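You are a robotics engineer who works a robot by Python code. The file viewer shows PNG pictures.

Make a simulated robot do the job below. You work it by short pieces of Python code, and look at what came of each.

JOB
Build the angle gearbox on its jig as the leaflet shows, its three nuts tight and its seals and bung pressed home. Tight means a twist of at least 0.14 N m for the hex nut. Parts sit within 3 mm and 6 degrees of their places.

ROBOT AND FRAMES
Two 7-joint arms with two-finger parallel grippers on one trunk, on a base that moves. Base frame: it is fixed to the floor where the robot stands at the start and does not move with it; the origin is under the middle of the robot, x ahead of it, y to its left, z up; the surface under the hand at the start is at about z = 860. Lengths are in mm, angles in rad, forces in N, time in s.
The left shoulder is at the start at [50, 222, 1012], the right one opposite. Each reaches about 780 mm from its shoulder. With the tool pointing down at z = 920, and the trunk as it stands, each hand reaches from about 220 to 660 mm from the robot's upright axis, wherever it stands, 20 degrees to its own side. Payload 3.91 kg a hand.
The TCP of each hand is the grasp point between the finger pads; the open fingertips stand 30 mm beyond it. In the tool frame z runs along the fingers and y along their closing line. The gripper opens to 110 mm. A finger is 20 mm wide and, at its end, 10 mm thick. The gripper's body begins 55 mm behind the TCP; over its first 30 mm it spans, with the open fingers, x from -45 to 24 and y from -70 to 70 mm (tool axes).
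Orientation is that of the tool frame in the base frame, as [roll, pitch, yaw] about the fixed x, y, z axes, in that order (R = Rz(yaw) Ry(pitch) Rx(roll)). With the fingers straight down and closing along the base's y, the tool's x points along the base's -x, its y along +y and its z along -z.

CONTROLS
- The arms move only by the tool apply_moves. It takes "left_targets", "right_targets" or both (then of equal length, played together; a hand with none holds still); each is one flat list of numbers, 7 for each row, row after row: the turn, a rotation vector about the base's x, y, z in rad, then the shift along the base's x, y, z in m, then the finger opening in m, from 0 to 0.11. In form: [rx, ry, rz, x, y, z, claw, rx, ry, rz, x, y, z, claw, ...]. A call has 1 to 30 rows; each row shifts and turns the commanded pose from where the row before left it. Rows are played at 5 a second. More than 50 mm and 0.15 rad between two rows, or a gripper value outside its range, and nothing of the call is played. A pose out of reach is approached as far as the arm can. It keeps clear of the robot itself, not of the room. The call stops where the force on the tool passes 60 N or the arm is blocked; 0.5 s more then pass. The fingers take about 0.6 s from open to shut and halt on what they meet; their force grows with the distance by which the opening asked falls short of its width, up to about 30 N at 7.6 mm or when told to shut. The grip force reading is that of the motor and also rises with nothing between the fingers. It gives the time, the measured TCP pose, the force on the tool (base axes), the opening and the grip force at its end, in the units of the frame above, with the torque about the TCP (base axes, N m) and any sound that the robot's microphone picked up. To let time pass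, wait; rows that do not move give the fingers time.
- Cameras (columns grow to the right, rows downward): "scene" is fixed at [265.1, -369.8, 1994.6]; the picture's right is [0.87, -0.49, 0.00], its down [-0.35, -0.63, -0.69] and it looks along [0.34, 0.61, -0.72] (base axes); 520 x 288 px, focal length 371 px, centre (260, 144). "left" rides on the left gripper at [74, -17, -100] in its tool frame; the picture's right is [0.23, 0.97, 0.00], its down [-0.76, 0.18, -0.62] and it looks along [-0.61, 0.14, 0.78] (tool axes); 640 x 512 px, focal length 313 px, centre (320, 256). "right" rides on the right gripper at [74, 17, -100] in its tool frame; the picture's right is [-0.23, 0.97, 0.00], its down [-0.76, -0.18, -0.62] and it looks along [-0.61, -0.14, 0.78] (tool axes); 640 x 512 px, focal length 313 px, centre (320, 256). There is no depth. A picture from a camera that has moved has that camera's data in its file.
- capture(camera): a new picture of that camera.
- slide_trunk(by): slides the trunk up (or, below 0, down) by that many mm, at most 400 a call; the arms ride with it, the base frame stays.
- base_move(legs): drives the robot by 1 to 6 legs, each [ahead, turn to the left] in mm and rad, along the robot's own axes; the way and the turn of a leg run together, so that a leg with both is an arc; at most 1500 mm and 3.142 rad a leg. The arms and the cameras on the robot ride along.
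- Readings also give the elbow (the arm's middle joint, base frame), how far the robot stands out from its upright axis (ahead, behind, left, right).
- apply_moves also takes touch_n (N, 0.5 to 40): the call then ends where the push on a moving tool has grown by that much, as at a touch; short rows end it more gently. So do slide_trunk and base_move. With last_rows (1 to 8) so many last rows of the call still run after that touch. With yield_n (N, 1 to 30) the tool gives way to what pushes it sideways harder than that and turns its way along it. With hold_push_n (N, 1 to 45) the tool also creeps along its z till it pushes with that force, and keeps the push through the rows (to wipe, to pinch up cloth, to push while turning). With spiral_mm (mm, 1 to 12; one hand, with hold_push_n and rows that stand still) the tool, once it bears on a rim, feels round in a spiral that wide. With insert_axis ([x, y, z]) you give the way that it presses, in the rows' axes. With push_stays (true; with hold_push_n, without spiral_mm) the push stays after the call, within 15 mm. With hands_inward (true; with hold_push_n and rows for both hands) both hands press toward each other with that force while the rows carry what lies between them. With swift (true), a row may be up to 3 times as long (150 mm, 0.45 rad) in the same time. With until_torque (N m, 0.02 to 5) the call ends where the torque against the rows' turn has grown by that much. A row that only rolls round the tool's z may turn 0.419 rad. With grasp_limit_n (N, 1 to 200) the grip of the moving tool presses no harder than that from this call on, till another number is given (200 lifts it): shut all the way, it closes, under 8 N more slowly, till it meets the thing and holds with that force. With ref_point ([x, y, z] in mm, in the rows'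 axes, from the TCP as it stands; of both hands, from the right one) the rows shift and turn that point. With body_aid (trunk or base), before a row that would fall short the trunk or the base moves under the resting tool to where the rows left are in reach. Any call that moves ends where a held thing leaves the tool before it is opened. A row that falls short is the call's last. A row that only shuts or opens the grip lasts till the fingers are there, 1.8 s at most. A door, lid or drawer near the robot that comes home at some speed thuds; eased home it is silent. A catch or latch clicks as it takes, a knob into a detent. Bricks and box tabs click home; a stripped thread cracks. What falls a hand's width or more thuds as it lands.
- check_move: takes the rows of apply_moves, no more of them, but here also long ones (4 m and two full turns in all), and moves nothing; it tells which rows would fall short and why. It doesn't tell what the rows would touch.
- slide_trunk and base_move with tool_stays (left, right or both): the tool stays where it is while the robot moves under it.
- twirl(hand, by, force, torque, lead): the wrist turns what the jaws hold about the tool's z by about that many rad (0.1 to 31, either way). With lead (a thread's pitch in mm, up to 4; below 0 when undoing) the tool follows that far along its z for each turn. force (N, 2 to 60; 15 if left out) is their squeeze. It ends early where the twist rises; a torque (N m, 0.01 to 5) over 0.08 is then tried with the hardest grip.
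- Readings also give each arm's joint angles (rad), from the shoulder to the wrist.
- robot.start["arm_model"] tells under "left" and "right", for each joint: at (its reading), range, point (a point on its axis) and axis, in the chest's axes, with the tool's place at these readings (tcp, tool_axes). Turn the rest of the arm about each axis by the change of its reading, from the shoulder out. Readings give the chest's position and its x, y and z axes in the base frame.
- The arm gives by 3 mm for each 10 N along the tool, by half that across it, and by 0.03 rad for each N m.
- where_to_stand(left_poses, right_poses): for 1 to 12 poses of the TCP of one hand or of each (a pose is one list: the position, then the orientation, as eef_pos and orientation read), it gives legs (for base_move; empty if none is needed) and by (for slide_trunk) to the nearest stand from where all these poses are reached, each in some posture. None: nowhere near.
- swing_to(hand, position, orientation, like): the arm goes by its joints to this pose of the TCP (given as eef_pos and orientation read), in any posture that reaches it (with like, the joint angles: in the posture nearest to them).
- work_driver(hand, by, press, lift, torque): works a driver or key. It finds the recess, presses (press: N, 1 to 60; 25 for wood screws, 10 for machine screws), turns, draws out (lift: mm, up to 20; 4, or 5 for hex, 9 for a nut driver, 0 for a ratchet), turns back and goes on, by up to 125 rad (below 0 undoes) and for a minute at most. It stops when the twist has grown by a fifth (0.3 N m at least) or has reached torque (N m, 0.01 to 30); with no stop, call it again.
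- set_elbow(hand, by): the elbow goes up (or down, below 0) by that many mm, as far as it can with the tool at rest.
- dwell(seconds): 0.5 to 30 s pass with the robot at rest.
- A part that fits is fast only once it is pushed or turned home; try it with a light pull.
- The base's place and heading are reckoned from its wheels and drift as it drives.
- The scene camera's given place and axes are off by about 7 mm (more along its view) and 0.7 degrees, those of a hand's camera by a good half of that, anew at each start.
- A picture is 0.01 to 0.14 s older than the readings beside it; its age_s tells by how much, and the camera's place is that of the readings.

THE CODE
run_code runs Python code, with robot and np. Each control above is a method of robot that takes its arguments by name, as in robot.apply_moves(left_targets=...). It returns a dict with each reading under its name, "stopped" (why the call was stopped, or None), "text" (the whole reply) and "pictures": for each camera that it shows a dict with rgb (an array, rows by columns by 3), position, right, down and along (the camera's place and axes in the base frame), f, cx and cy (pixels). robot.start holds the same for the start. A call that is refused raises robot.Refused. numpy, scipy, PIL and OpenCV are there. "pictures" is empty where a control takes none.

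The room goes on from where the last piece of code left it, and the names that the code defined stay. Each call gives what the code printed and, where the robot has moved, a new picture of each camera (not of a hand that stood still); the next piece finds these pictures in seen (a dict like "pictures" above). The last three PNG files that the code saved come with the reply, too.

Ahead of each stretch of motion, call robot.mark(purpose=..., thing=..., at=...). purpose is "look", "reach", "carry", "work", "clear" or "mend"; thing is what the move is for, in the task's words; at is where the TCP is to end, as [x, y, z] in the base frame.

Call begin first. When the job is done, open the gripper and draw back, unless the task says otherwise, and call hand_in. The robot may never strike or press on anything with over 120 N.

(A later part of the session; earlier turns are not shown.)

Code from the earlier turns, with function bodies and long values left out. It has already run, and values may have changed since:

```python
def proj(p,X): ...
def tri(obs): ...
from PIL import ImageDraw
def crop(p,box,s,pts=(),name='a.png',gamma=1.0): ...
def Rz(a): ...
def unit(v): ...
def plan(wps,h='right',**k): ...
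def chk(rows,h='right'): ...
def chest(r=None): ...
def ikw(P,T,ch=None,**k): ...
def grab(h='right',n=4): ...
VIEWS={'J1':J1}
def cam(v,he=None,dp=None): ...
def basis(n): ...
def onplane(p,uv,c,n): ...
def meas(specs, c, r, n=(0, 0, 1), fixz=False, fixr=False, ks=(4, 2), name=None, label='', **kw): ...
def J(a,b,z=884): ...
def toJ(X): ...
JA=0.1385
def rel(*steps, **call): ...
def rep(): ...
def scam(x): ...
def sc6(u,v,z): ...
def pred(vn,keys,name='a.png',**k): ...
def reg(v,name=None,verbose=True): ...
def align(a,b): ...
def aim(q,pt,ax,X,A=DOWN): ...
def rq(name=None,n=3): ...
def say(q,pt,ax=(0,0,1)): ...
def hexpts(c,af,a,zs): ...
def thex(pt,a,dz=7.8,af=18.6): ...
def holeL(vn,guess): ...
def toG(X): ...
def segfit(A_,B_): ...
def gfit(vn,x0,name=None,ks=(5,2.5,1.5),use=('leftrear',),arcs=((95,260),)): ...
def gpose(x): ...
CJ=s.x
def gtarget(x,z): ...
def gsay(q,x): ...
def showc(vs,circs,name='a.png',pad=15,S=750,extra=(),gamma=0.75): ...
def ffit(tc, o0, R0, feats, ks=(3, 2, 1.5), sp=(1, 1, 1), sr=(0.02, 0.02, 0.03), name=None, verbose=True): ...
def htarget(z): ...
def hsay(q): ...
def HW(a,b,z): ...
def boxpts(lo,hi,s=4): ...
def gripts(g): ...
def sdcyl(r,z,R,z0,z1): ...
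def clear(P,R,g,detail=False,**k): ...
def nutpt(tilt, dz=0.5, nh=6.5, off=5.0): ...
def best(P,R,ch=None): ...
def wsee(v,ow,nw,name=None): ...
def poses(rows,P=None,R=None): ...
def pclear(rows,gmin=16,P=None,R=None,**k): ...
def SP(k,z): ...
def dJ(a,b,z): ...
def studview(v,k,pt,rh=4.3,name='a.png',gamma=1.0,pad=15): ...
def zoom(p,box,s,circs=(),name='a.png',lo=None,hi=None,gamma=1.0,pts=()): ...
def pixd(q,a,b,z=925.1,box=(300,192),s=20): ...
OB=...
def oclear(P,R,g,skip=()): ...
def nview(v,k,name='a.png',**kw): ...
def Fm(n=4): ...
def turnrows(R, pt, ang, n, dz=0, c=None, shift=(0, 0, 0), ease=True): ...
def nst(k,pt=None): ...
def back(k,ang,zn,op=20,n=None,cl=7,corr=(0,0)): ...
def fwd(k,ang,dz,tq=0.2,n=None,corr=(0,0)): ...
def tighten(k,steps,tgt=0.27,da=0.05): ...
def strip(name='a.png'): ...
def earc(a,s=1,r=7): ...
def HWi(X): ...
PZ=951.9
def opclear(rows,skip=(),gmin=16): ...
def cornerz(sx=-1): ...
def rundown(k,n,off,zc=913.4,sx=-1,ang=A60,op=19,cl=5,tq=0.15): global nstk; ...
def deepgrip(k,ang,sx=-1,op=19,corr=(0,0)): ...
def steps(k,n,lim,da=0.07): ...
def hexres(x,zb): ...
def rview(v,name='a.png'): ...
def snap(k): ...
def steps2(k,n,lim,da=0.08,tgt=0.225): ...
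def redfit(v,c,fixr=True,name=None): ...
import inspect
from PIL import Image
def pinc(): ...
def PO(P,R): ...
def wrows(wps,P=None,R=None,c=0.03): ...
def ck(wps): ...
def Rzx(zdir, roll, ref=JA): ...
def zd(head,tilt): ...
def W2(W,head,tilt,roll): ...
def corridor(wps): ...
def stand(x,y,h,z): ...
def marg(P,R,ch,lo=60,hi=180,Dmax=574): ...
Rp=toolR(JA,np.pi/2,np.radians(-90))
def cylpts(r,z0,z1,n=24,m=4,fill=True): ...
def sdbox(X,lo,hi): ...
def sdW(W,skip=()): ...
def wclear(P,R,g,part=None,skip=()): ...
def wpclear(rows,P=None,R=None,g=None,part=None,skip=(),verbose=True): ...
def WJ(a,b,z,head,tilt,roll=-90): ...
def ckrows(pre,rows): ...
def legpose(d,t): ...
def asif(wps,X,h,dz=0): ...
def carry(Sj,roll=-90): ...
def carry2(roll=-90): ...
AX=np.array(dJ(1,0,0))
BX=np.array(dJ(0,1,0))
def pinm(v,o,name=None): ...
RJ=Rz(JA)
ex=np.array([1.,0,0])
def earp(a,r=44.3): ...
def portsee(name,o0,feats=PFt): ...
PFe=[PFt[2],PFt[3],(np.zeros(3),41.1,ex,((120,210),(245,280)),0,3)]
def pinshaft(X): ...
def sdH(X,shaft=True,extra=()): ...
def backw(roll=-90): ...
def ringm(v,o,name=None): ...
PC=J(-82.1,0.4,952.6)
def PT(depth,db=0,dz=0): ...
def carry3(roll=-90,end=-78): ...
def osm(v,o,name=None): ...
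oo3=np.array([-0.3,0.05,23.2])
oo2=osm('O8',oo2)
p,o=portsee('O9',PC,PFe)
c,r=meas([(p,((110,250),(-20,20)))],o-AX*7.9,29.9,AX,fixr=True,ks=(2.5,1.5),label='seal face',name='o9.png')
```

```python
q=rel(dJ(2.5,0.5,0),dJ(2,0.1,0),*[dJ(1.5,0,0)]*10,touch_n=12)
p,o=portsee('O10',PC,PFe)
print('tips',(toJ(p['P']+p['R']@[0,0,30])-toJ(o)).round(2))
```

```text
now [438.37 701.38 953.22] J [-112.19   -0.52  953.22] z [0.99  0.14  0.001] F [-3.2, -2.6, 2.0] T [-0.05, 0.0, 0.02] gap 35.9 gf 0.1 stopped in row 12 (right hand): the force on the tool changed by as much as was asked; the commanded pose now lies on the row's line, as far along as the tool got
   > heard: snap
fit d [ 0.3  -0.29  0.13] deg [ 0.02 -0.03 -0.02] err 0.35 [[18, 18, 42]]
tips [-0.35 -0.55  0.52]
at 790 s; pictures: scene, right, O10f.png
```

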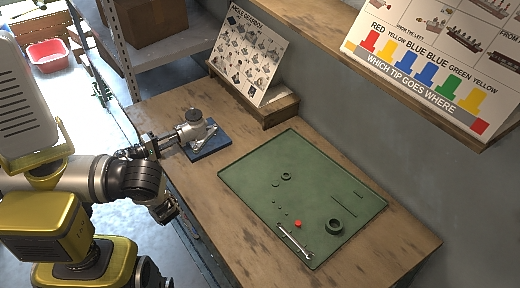

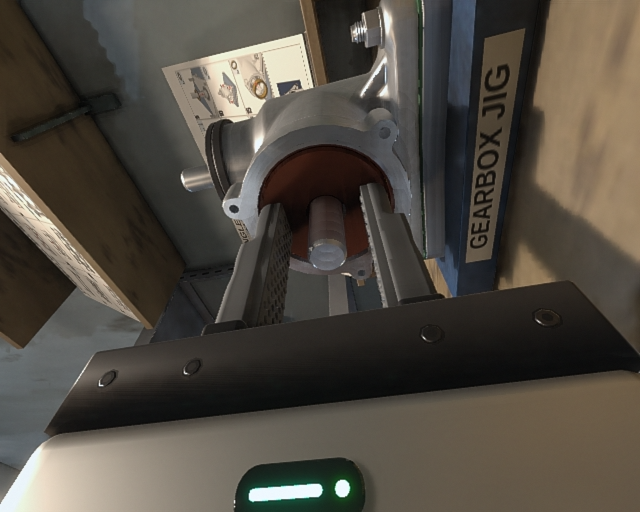

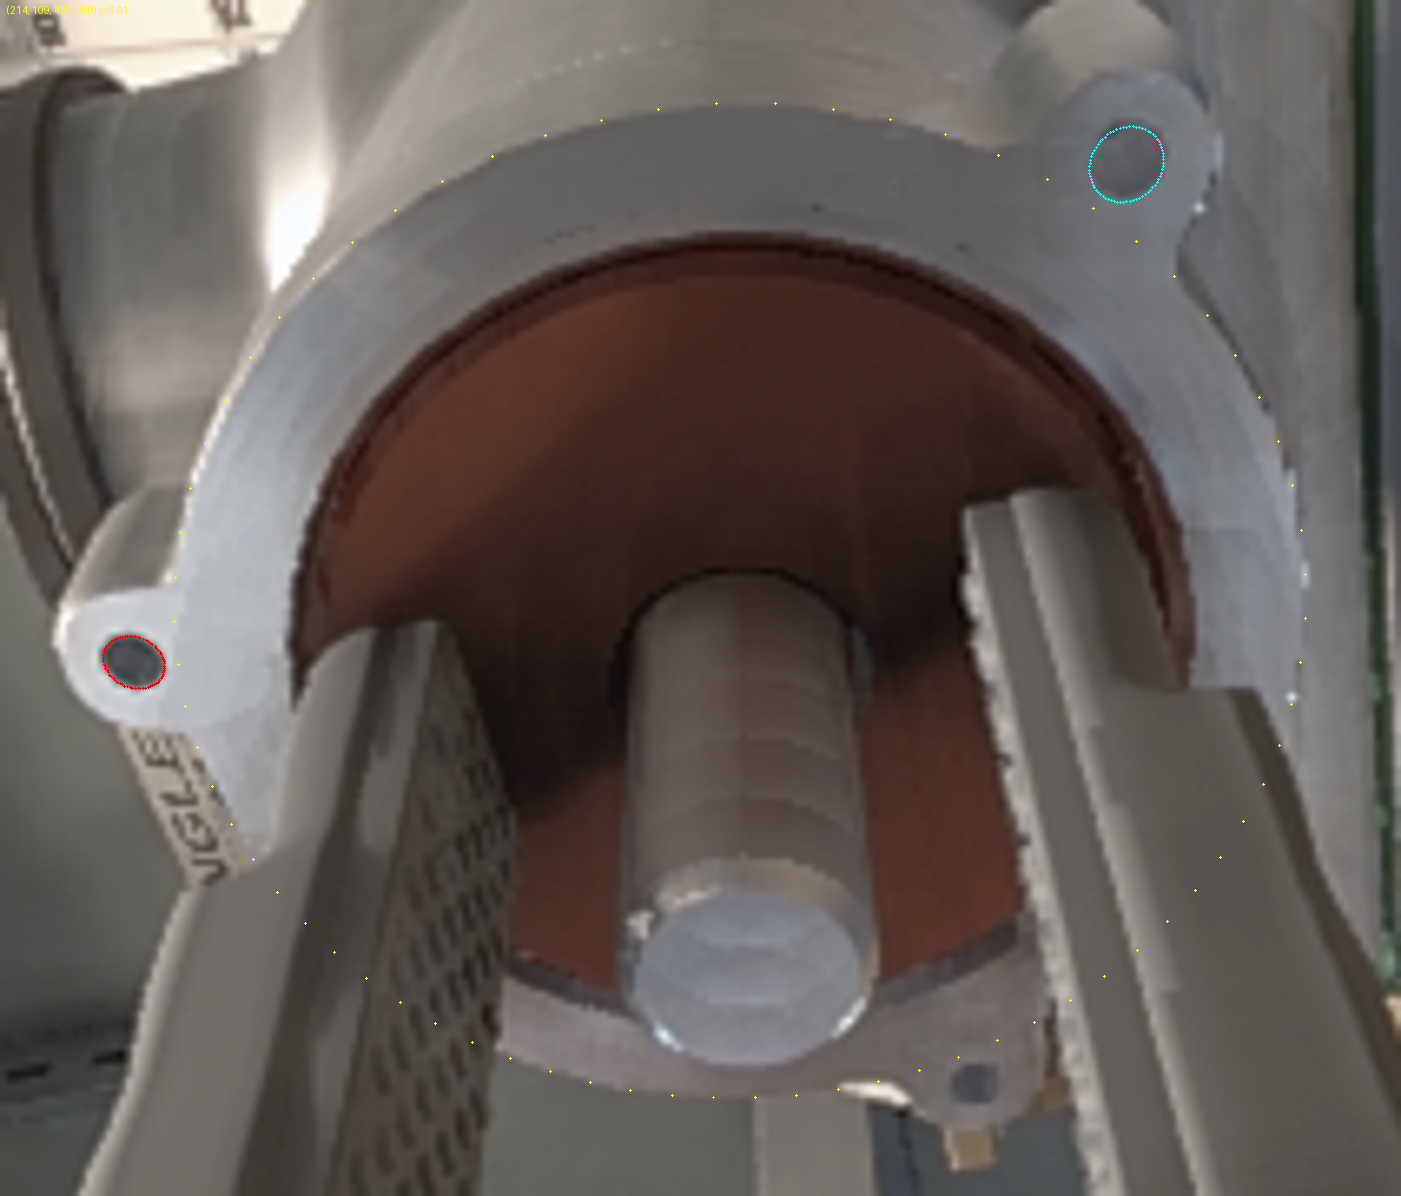

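```python
BG=np.array([719,181.8,886.])
for v in ['U1','U2','U4','P2','P8','W1','W2','W9','W17','N35','N36','N37','N38']:
    print(v,proj(cam(v),BG[None])[0].round(),end='; ')
showc(['U2','P8','W2','W17','N35','N36'],[(BG,10.8,(0,0,1)),([BG[0],BG[1],863.3],7,(0,0,1))],'bung.png',S=620,pad=12,gamma=0.7)
HB=J(CJ[0]+49,CJ[1],952)
showc(['N10','N17','N19','W5','N39','G1'],[(HB,16,AX),(HB,7,AX)],'boss.png',S=620,pad=14,gamma=0.8)
```

```text
U1 [456. 135.]; U2 [479. 152.]; U4 [459. 132.]; P2 [506. 244.]; P8 [505. 247.]; W1 [113. 264.]; W2 [ 68. 280.]; W9 [196.  59.]; W17 [221. 250.]; N35 [503. 214.]; N36 [522. 241.]; N37 [522. 241.]; N38 [483. 198.];
at 790 s; pictures: bung.png, boss.png
```

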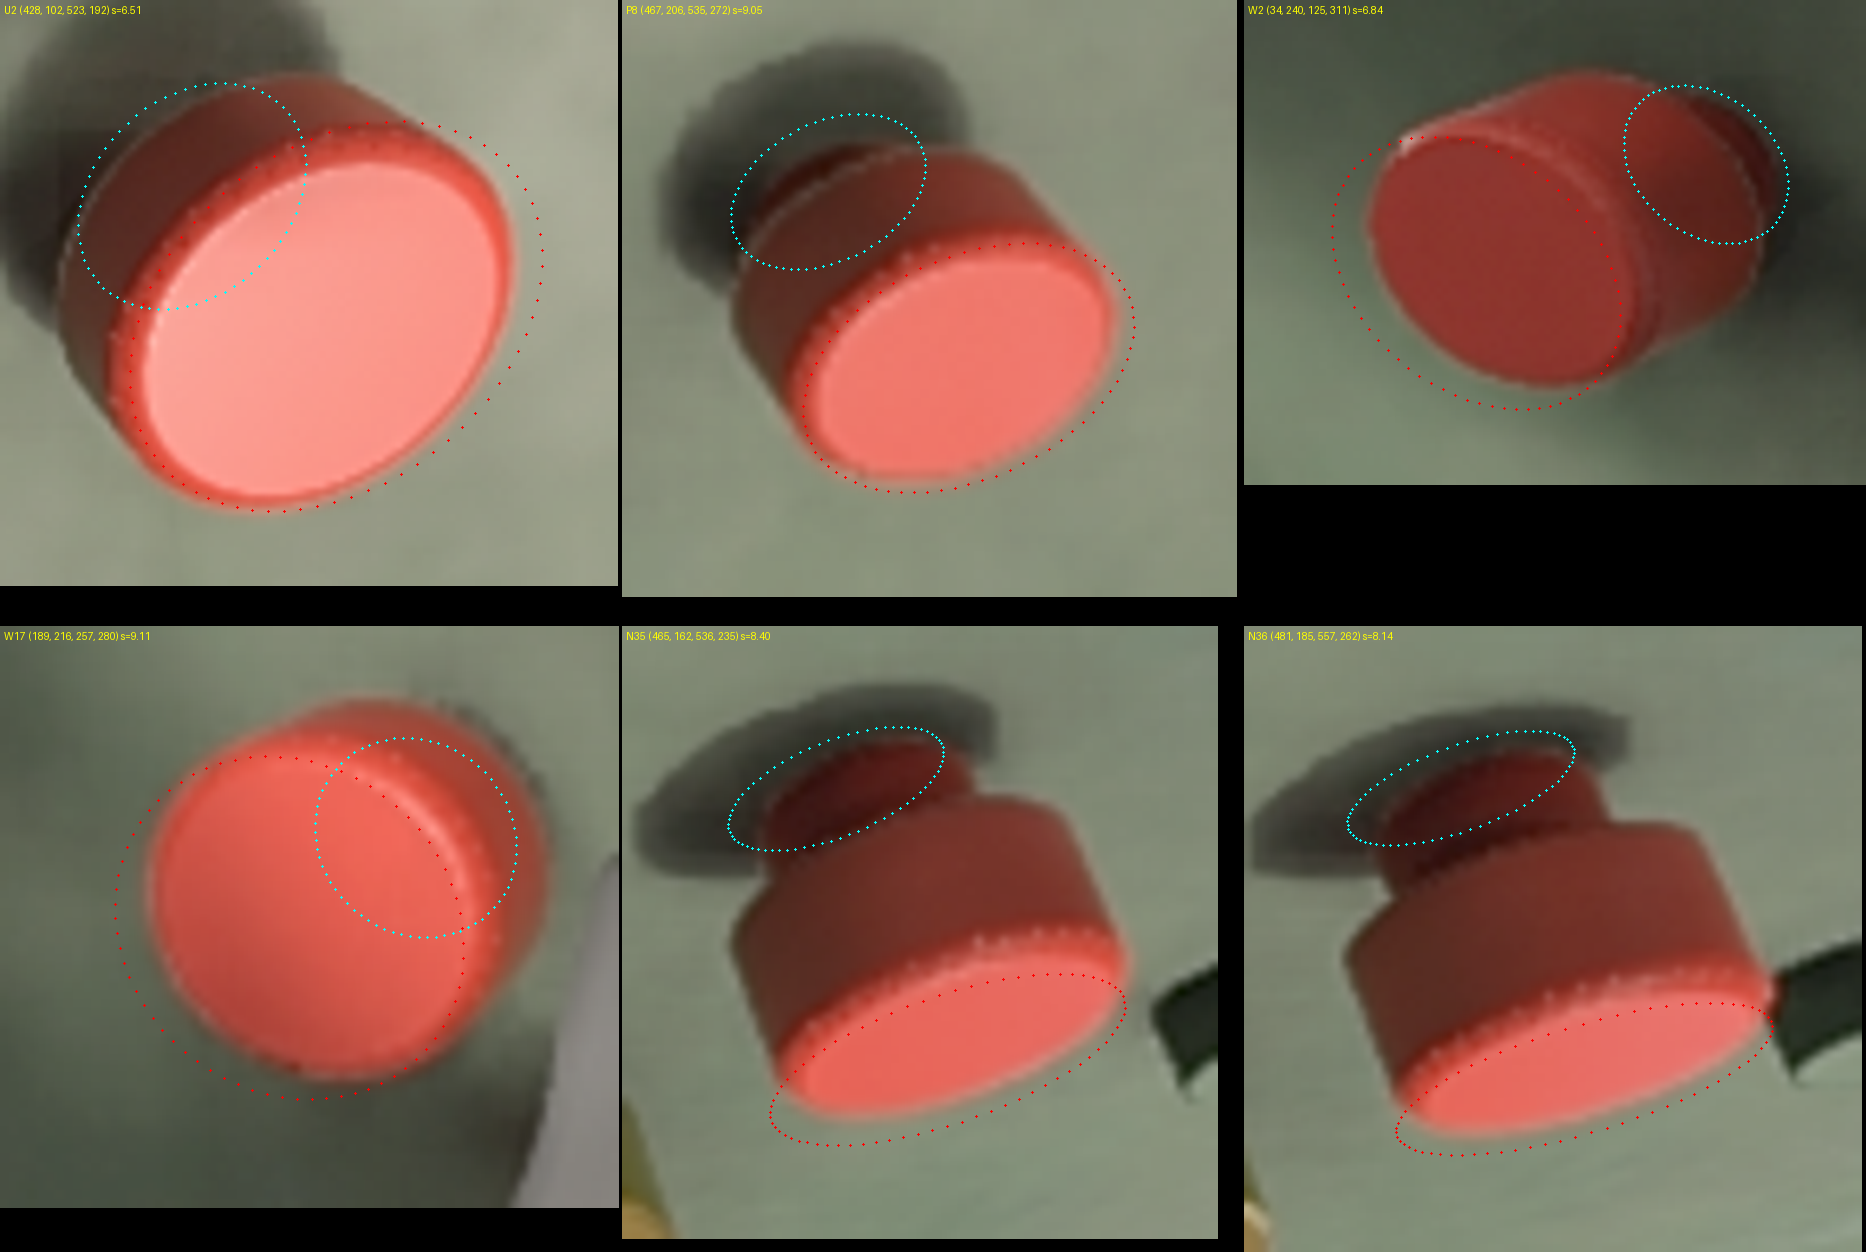

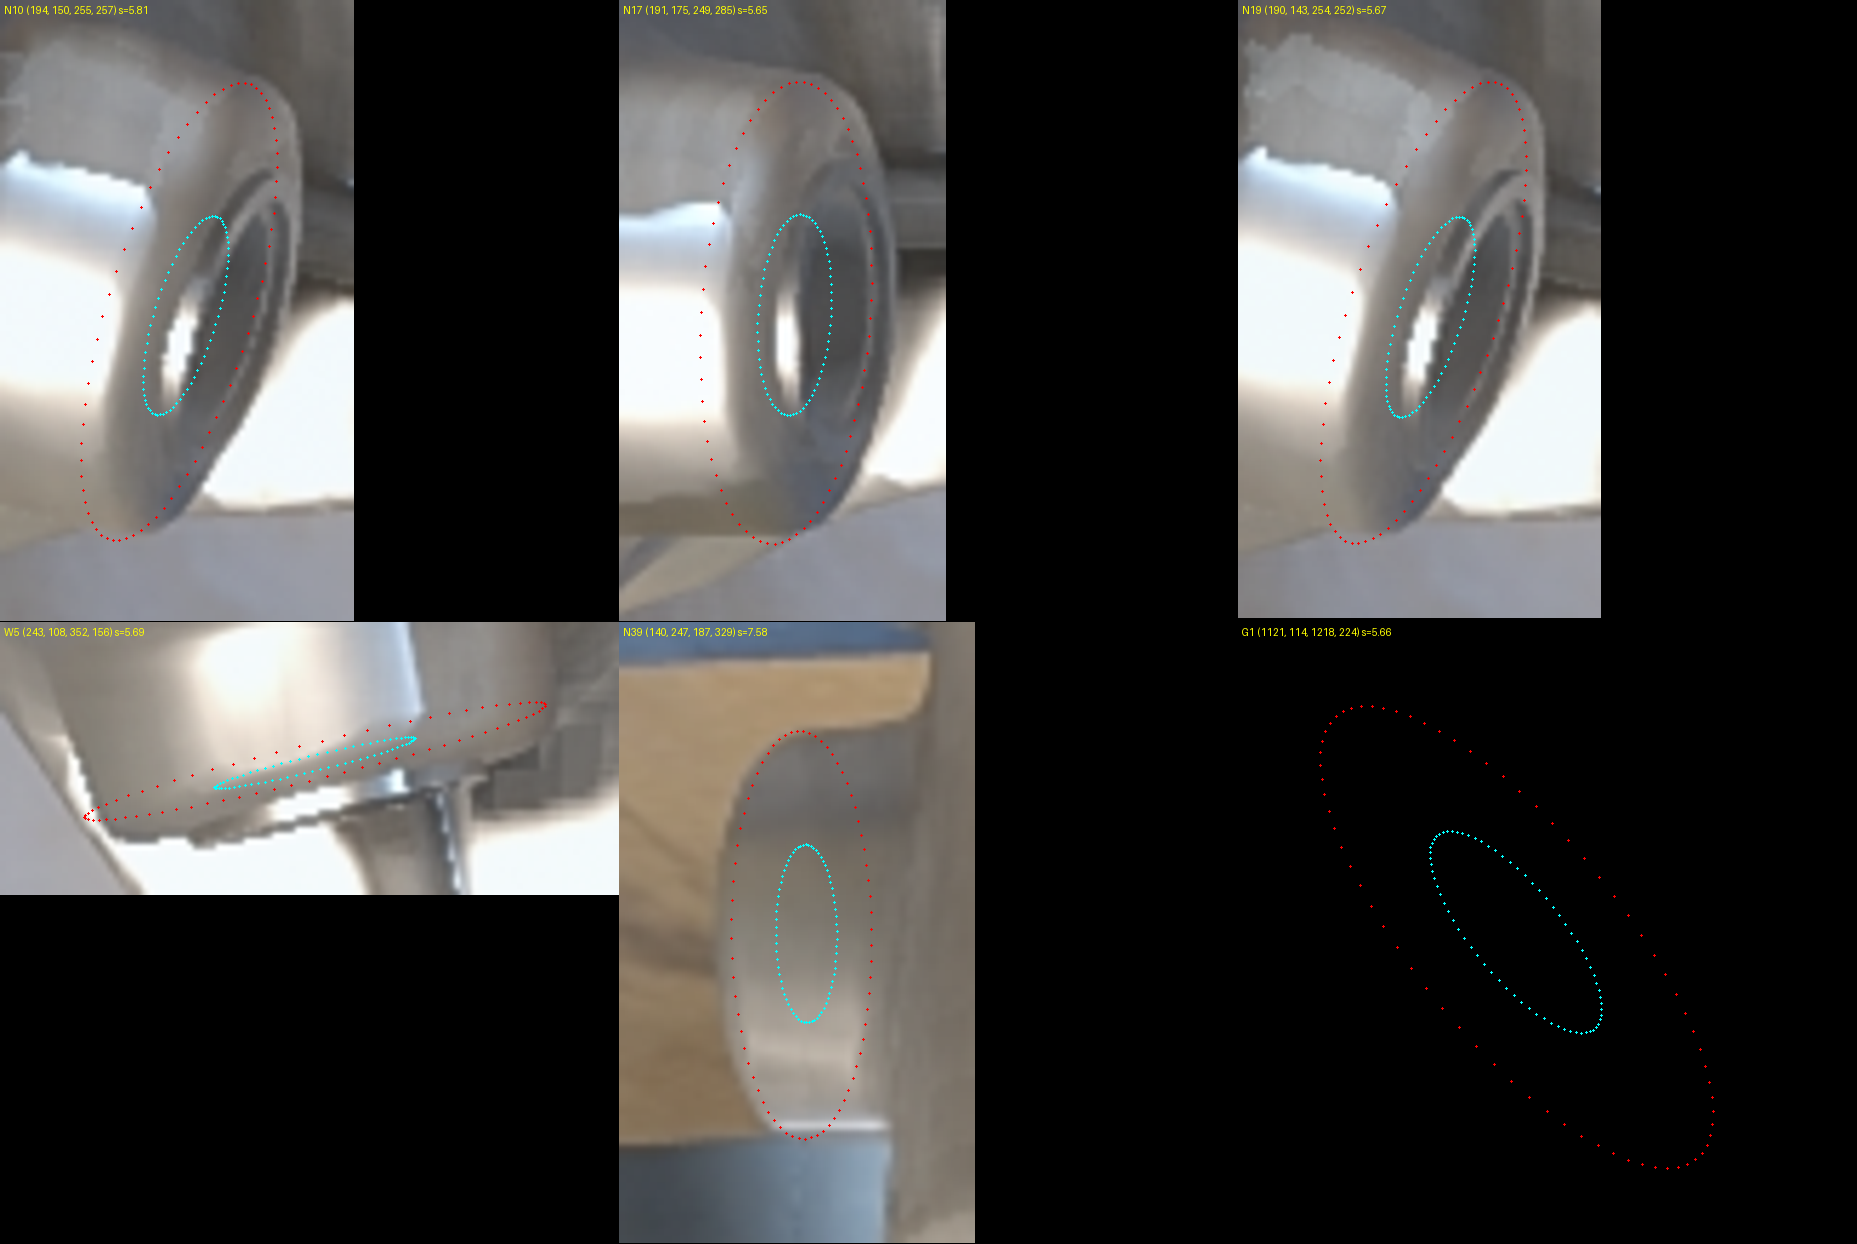

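```python
c,r=meas([(v,((0,360),)) for v in ['U2','U4','P8','N35','N36','W17']],np.array([718.7,180.6,884.]),9.4,ks=(3,2,1.2),pol=-1,ch=[0.4,0.4,0.2],label='top flat',minm=1.5)
BG=c.copy()
cs=[(BG,r,(0,0,1)),(BG-[0,0,1.2],10.5,(0,0,1)),(BG-[0,0,12],10.5,(0,0,1)),([BG[0],BG[1],864.3],6.8,(0,0,1))]
showc(['U2','N35','N36'],cs,'bung2.png',S=620,pad=8,gamma=0.7)
HB=J(CJ[0]+53.5,CJ[1],952)
print([ (v,VIEWS[v].get('d')) for v in ['N10','N17','N19','W5']])
showc(['N10','N17','W5'],[(HB,10.3,AX),(HB,7.5,AX),(HB-AX*2,14,AX),(HB-AX*4,16,AX)],'boss2.png',S=620,pad=6,gamma=0.9)
```

```text
top flat c [718.31 182.54 884.68] dia 20.24 err 0.47 n 436
[('N10', None), ('N17', None), ('N19', None), ('W5', None)]
at 790 s; pictures: bung2.png, boss2.png
```

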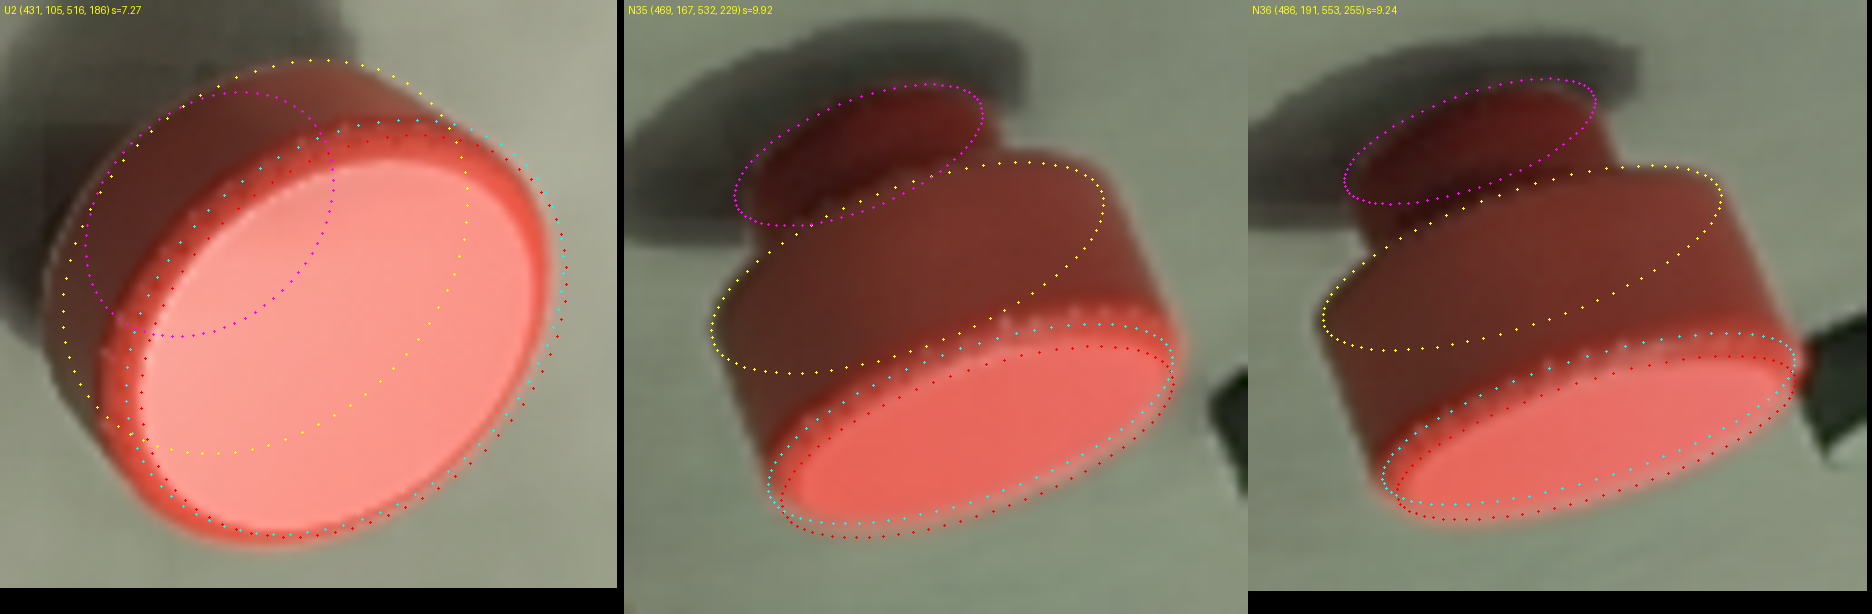

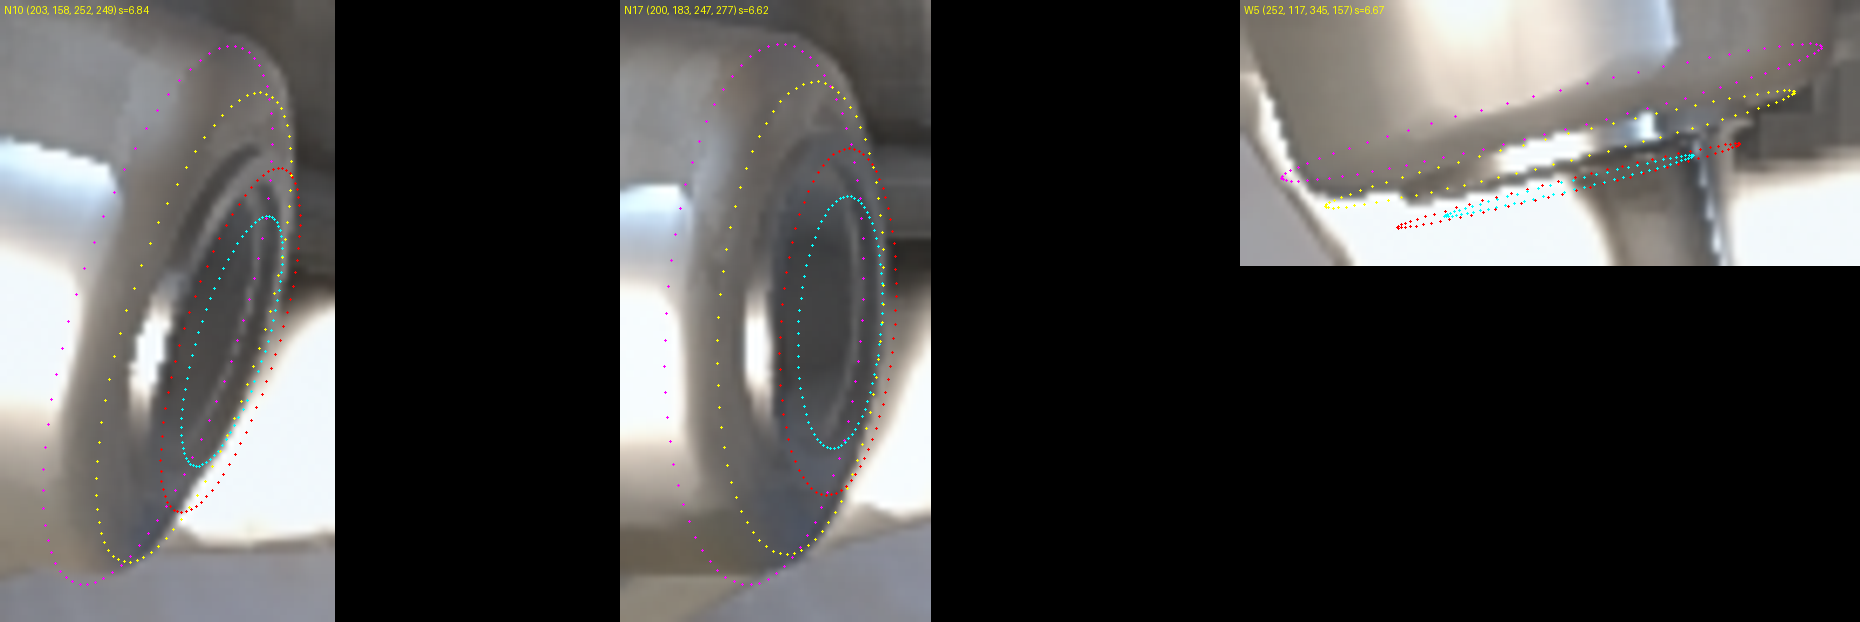

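```python
TH=np.radians(55)
DB=np.array([-np.sin(TH),0,np.cos(TH)]);CB=np.array([-4.6,0,25.])   # bung axis (head to stem) and head centre in the tool
def bungR(axis,u):
    axis=unit(axis);u=unit(u);z=axis*np.cos(TH)+u*np.sin(TH);x=-axis*np.sin(TH)+u*np.cos(TH);return np.c_[x,np.cross(z,x),z]
def bpts():
    e1,e2,_=basis(DB);M=np.c_[e1,e2,DB];return CB+np.vstack([cylpts(10.8,-6.5,6.5),cylpts(6.8,6.5,14.5)])@M.T
BUNGP=bpts()
BGc=np.array([718.5,181.5,878.])
hd=np.radians(-12)
Rk=bungR([0,0,-1],[np.cos(hd),np.sin(hd),0]);Pk=BGc-Rk@CB
print('pick',Pk.round(1),Rk.round(2),wclear(Pk,Rk,32,skip=('bung',)),best(Pk,Rk))
HB=J(CJ[0]+1+52.3,0.4,952.5)
c_,A_=chest()
for el in (15,25,35,45):
    u=BX*np.cos(np.radians(el))-np.array([0,0,1.])*np.sin(np.radians(el))
    Rq=bungR(-AX,u)
    for back in (0,14,30):
        Pq=HB+AX*(6.5+back)-Rq@CB
        D=np.linalg.norm(Pq-190*Rq[:,2]-(c_-[0,0,100]+A_@[50,-222.2,0]))
        print(el,back,wclear(Pq,Rq,31 if back<20 else 22),'D',D.round(),[s[0] for s in ikw(Pq,Rq,(c_-[0,0,100],A_)) if s[2]==0 and s[4]>0.15 and s[0]>=-30] if back==14 else '')
```

```text
pick [701.  185.2 896.1] [[ 0.56 -0.21  0.8 ]
 [-0.12 -0.98 -0.17]
 [ 0.82  0.   -0.57]] {'fing': 10.7, 'body': 30.8, 'wrist': 71.5, 'cam': 127.5} {(0, 0): (50, np.float64(0.48), [-0.67, 0.21, 0.92, 1.99, 0.01, -0.9, -2.34]), (1, 0): (140, np.float64(0.27), [1.23, 1.98, -2.3, 1.99, -0.14, -1.02, -0.69])}
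15 0 {'fing': 2.5, 'body': 3.8, 'wrist': 32.5, 'cam': 2.0} D 558.0 
15 14 {'fing': -0.9, 'body': 9.5, 'wrist': 21.1, 'cam': -11.9} D 571.0 []
15 30 {'fing': 4.0, 'body': 18.3, 'wrist': 8.2, 'cam': -27.2} D 585.0 
25 0 {'fing': 2.5, 'body': 17.7, 'wrist': 26.3, 'cam': 1.8} D 556.0 
25 14 {'fing': -1.4, 'body': 23.2, 'wrist': 15.2, 'cam': -12.0} D 569.0 [10, 20, 30, 40]
25 30 {'fing': 3.3, 'body': 30.8, 'wrist': 2.6, 'cam': -27.2} D 584.0 
35 0 {'fing': 2.5, 'body': 31.0, 'wrist': 16.1, 'cam': 2.1} D 558.0 
35 14 {'fing': -1.0, 'body': 36.8, 'wrist': 5.5, 'cam': -11.8} D 571.0 [10, 20, 30, 40, 50, 60, 70, 80]
35 30 {'fing': 3.4, 'body': 44.3, 'wrist': -3.9, 'cam': -27.0} D 585.0 
45 0 {'fing': 2.5, 'body': 43.5, 'wrist': 0.5, 'cam': 2.8} D 564.0 
45 14 {'fing': 1.7, 'body': 49.9, 'wrist': -6.9, 'cam': -11.1} D 576.0 [20, 30, 40, 50, 60, 70, 80, 90, 100]
45 30 {'fing': 4.9, 'body': 48.7, 'wrist': -14.0, 'cam': -26.9} D 591.0
at 790 s; pictures: none, as the robot has not moved
```

```python
sc=grab('scene',8)
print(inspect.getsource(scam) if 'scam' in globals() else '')
crop(sc,(190,40,320,170),9,name='sh1.png',gamma=0.7)
# hand views that show the stand's near corner
cand=[]
for k,v in VIEWS.items():
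    p=cam(v);X=np.array([[840,660,900.]]);d=(X-p['position'])@p['along']
    uv=proj(p,X)[0]
    if d>30 and 10<uv[0]<630 and 10<uv[1]<330 and (uv[1]<200 or abs(uv[0]-320)>150): cand.append((k,uv.round().tolist(),int(d[0])))
print(cand)
```

```text
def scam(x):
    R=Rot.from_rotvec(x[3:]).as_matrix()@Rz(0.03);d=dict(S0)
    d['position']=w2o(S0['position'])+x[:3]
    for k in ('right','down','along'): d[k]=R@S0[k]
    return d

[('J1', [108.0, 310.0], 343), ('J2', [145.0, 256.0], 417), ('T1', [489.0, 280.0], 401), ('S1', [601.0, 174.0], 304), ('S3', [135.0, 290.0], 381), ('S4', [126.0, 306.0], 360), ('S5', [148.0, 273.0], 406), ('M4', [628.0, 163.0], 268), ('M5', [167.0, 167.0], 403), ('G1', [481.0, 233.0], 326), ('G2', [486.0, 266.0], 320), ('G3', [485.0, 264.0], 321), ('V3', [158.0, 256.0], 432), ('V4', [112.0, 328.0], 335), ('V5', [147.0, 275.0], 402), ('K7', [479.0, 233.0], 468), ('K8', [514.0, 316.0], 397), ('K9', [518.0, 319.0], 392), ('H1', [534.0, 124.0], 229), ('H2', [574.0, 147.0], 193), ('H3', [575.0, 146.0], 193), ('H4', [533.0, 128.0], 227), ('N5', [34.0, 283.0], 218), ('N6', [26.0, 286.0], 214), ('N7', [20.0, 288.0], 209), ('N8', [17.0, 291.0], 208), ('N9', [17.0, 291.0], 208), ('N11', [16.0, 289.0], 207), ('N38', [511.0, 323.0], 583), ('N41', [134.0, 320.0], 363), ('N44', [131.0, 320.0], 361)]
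at 790 s; pictures: sh1.png
```

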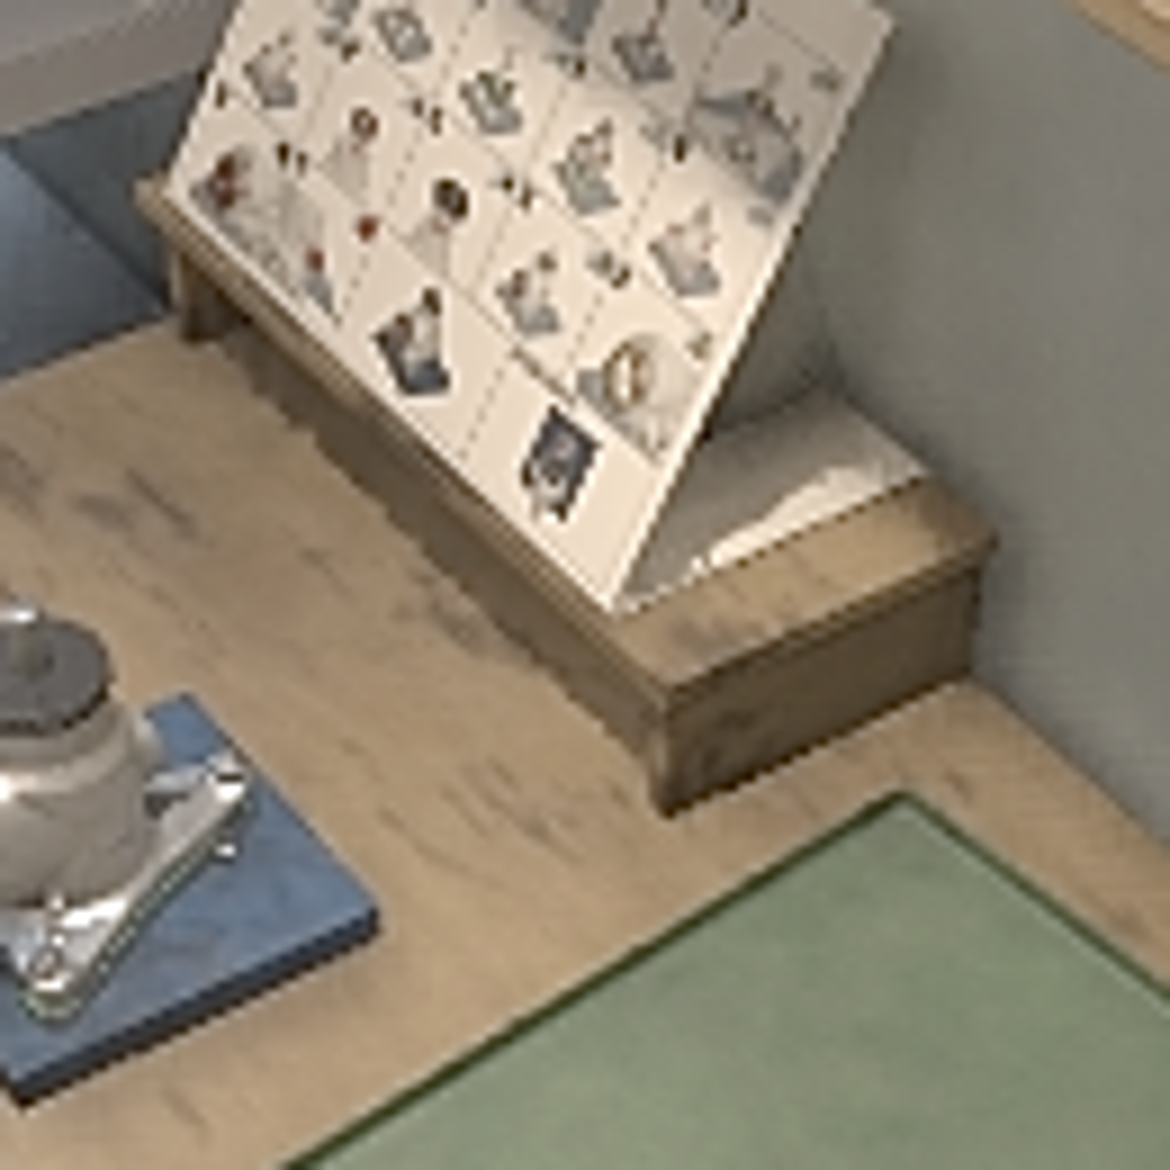

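```python
ims=[]
for k in ['J2','S5','G1','K7','H1','M5']:
    im=Image.fromarray((255*(VIEWS[k]['rgb']/255.)**0.7).astype(np.uint8)[:420]);d=ImageDraw.Draw(im);d.text((5,5),k,fill='yellow');ims.append(im)
out=Image.new('RGB',(1920,840))
for i,im in enumerate(ims): out.paste(im,(640*(i%3),420*(i//3)))
out.save('sh2.png')
```

```text
at 790 s; pictures: sh2.png
```

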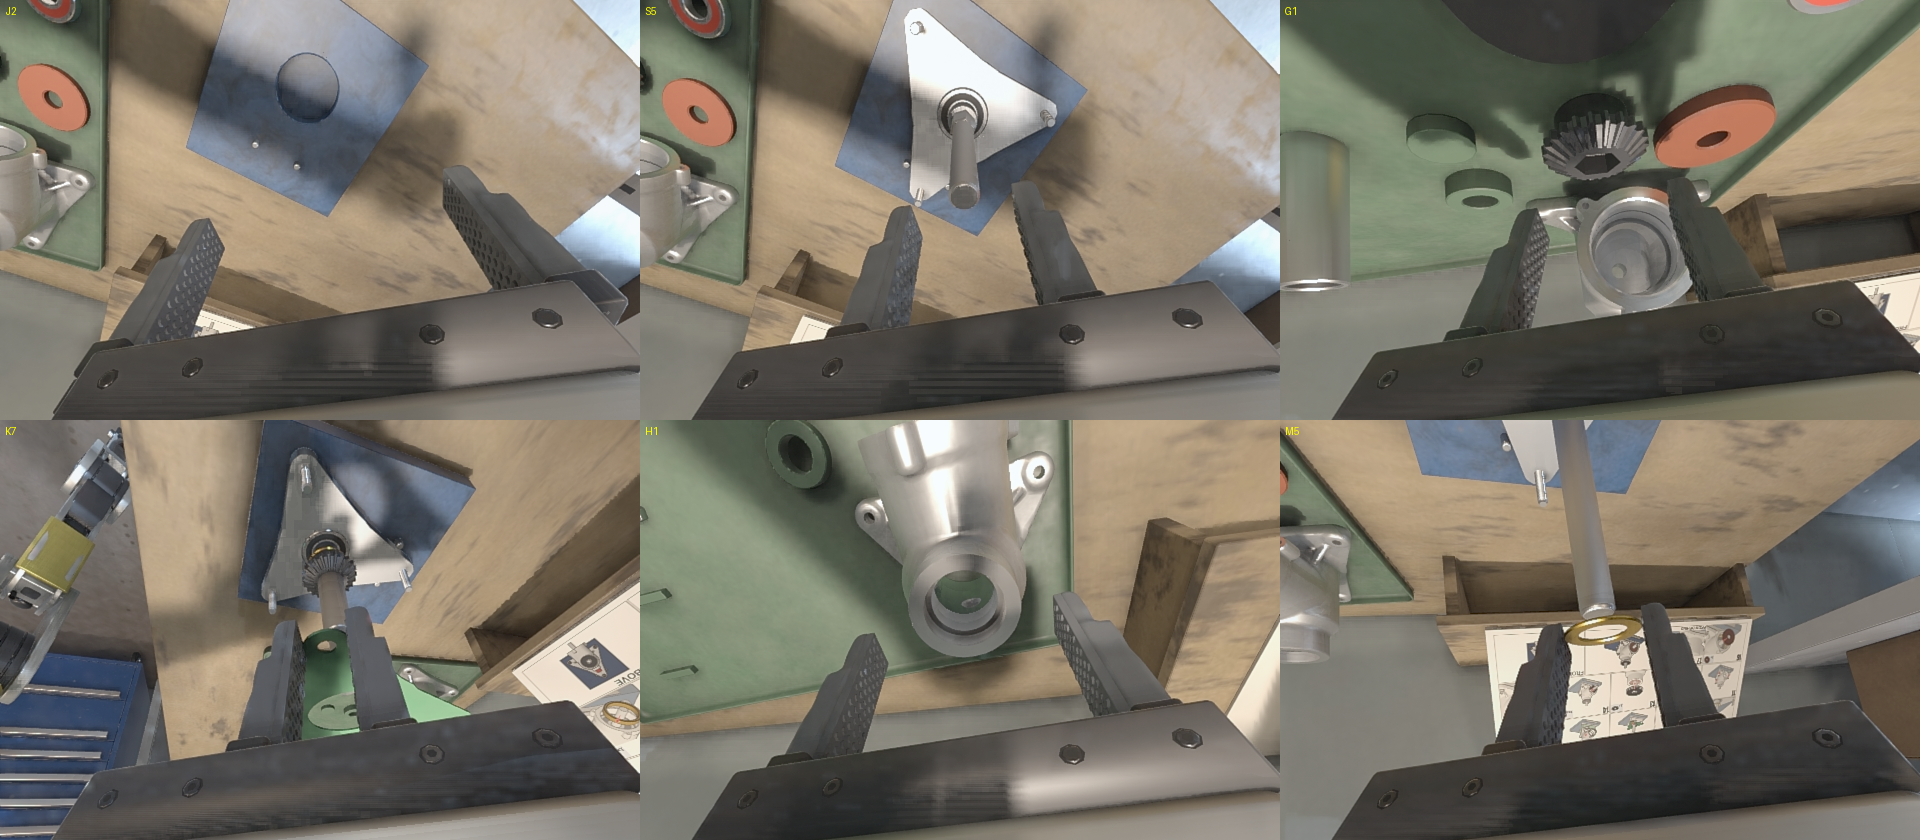

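```python
C=lambda k:cam(k)
X,e=tri([(C('J2'),116,270),(C('S5'),120,287),(C('M5'),155,194),(C('H1'),565,114)]);print('top corner',X.round(),toJ(X).round(),e);RC=X
X,e=tri([(C('J2'),158,234),(C('S5'),161,250),(C('M5'),163,137),(C('H1'),509,100)]);print('foot',X.round(),toJ(X).round(),e)
X,e=tri([(C('S5'),163,316),(C('M5'),205,209),(C('K7'),513,251)]);print('leaflet corner',X.round(),toJ(X).round(),e)
X=onplane(C('M5'),[[484,188]],RC,np.array([0,0,1.]))[0];print('far top corner',X.round(),toJ(X).round())
```

```text
top corner [823. 644. 948.] [ 261. -110.  948.] [array([ 1.9, -3.2]), array([ 1.3, -1.2]), array([-0.2,  3.5]), array([-0.5,  4.2])]
foot [832. 658. 861.] [272. -98. 861.] [array([-0.7,  0.7]), array([-0. , -0.2]), array([-0. , -0.9]), array([ 0.8, -0.2])]
leaflet corner [824. 699. 963.] [270. -56. 963.] [array([ 0.4, -0.1]), array([-0.4,  0.3]), array([ 0.1, -0.1])]
far top corner [ 755. 1142.  948.] [262. 392. 948.]
at 790 s; pictures: none, as the robot has not moved
```

```python
def sdW(W,skip=()):
    X=(W-J(CJ[0],CJ[1],0))@Rz(JA);r=np.hypot(X[:,0],X[:,1]);z=X[:,2]
    Xl=X.copy();Xl[:,0]-=0.3*np.maximum(z-963,0)
    ds=[sdH(X),sdcyl(r,z,34,1011,1023.5),sdbox(X,[-173,-1200,700],[600,600,860]),sdbox(X,[-85,-90,860],[115,90,884]),sdbox(X,[-55,-80,884],[103,80,912]),sdbox(X,[258,-115,860],[600,400,962]),sdbox(Xl,[266,-60,860],[600,400,1400]),
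        sdcyl(np.hypot(X[:,1],z-PZ),X[:,0],10.5,0,53)]
    for a,b in ((-39.6,63.8),(-39.8,-64.3),(88,0)):
        rr=np.hypot(X[:,0]-a,X[:,1]-b);ds+=[sdcyl(rr,z,8,884,920.5),sdcyl(rr,z,4.3,884,925.5)]
    for k,v in OB.items():
        if k not in skip:
            for o in v: ds.append(sdcyl(np.hypot(W[:,0]-o[0],W[:,1]-o[1]),W[:,2],o[2],o[3],o[4]))
    return np.min(ds,0)
_gripts=gripts
def gripts(g):
    d=_gripts(g);al=unit([-0.61,-0.14,0.78]);ri=unit([-0.23,0.97,0]);dn=np.cross(al,ri)
    d['cam']=np.vstack([np.array([74,17,-100])+boxpts([-19,-19,-33],[19,19,3])@np.array([ri,dn,al]),boxpts([24,0,-160],[85,30,-125])]);return d
_gc={}
TH=np.radians(57);DB=np.array([-np.sin(TH),0,np.cos(TH)]);CB=np.array([-4.5,0,25.2]);BUNGP=bpts()
Rk=bungR([0,0,-1],[np.cos(hd),np.sin(hd),0]);Pk=BGc-Rk@CB
print('pick',Pk.round(1),wclear(Pk,Rk,32,skip=('bung',)))
for el in (25,35):
    u=BX*np.cos(np.radians(el))-np.array([0,0,1.])*np.sin(np.radians(el));Rq=bungR(-AX,u)
    for back,g in ((0,30),(8,22),(16,22)):
        Pq=HB+AX*(6.5+back)-Rq@CB
        print(el,back,wclear(Pq,Rq,g),[round(np.linalg.norm(Pq-190*Rq[:,2]-(c_-[0,0,dz]+A_@[50,-222.2,0]))) for dz in (0,100,150)])
# spanner height
X,e=tri([(C('U2'),608,190),(C('U1'),570,171),(C('P8'),582,256)]);print('spanner ring',X.round(1),e)
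b=backw()
wps=[(PT(-76),Rp,36),(b[0][0],b[0][1],34),(b[1][0],b[1][1],32),WJ(-235,-190,1030,2,77,-100)+(32,),WJ(-95,-300,1060,-8,65,-140)+(32,),(Pk+[-12,12,55],Rk,32),(Pk+[0,0,28],Rk,32)]
rows=plan(wps,blend=25);wpclear(rows);chk(rows)
```

```text
pick [700.2 185.4 895.5] {'fing': 10.8, 'body': 27.7, 'wrist': 66.2, 'cam': 123.7}
25 0 {'fing': 2.6, 'body': 17.8, 'wrist': 62.5, 'cam': 23.8} [576, 549, 542]
25 8 {'fing': 6.1, 'body': 20.7, 'wrist': 56.4, 'cam': 16.5} [582, 556, 549]
25 16 {'fing': 2.9, 'body': 24.0, 'wrist': 50.4, 'cam': 9.5} [589, 563, 557]
35 0 {'fing': 2.6, 'body': 31.3, 'wrist': 74.3, 'cam': 27.1} [573, 551, 546]
35 8 {'fing': 7.2, 'body': 34.5, 'wrist': 68.4, 'cam': 19.4} [580, 558, 554]
35 16 {'fing': 3.0, 'body': 37.9, 'wrist': 62.8, 'cam': 11.7} [587, 565, 561]
spanner ring [655.2 212.8 872.2] [array([-2.2,  0.2]), array([-0.9, -0.4]), array([1.9, 0.3])]
{'fing': (7.7, 1), 'body': (36.7, 0), 'wrist': (91.4, 0), 'cam': (65.0, 0), 'D': (264, 464)}
21 rows: every row is in reach
at 790 s; pictures: scene
```

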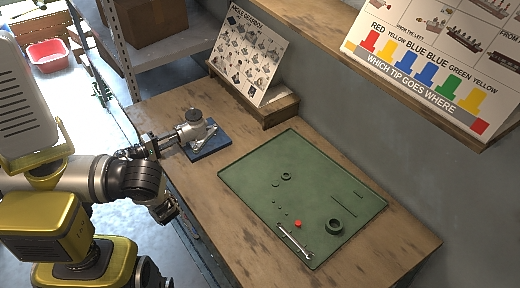

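```python
robot.mark(purpose='clear',thing='orange seal',at=[float(x) for x in PT(-76)])
q=rel(dJ(-8,0.4,0),dJ(-16,0,0),dJ(-16,0,0),dJ(-6,0,0))
p,o=portsee('O11',PC,PFe)
c,r=meas([(p,((0,360),))],o,30.2,AX,fixz=True,ks=(2,1.2),label='seal face');print(toJ(c)-toJ(o))
zoom(p,(225,70,410,260),6,circs=[(o,30.2,AX),(o,9.4,AX)],name='o11.png',gamma=0.8)
```

```text
now [394.49 696.18 952.79] J [-156.37    0.39  952.79] z [ 0.99   0.139 -0.   ] F [0.3, 0.6, -0.2] T [-0.03, 0.0, 0.02] gap 36.3 gf 0.2 None
fit d [ 0.43 -0.37  0.41] deg [ 0.12 -0.01 -0.02] err 0.25 [[18, 18, 39]]
seal face c [468.43 706.38 953.08] dia 61.33 err 0.25 n 82
[-0.     0.308  0.075]
at 791 s; pictures: scene, right, O11f.png, o11.png
```

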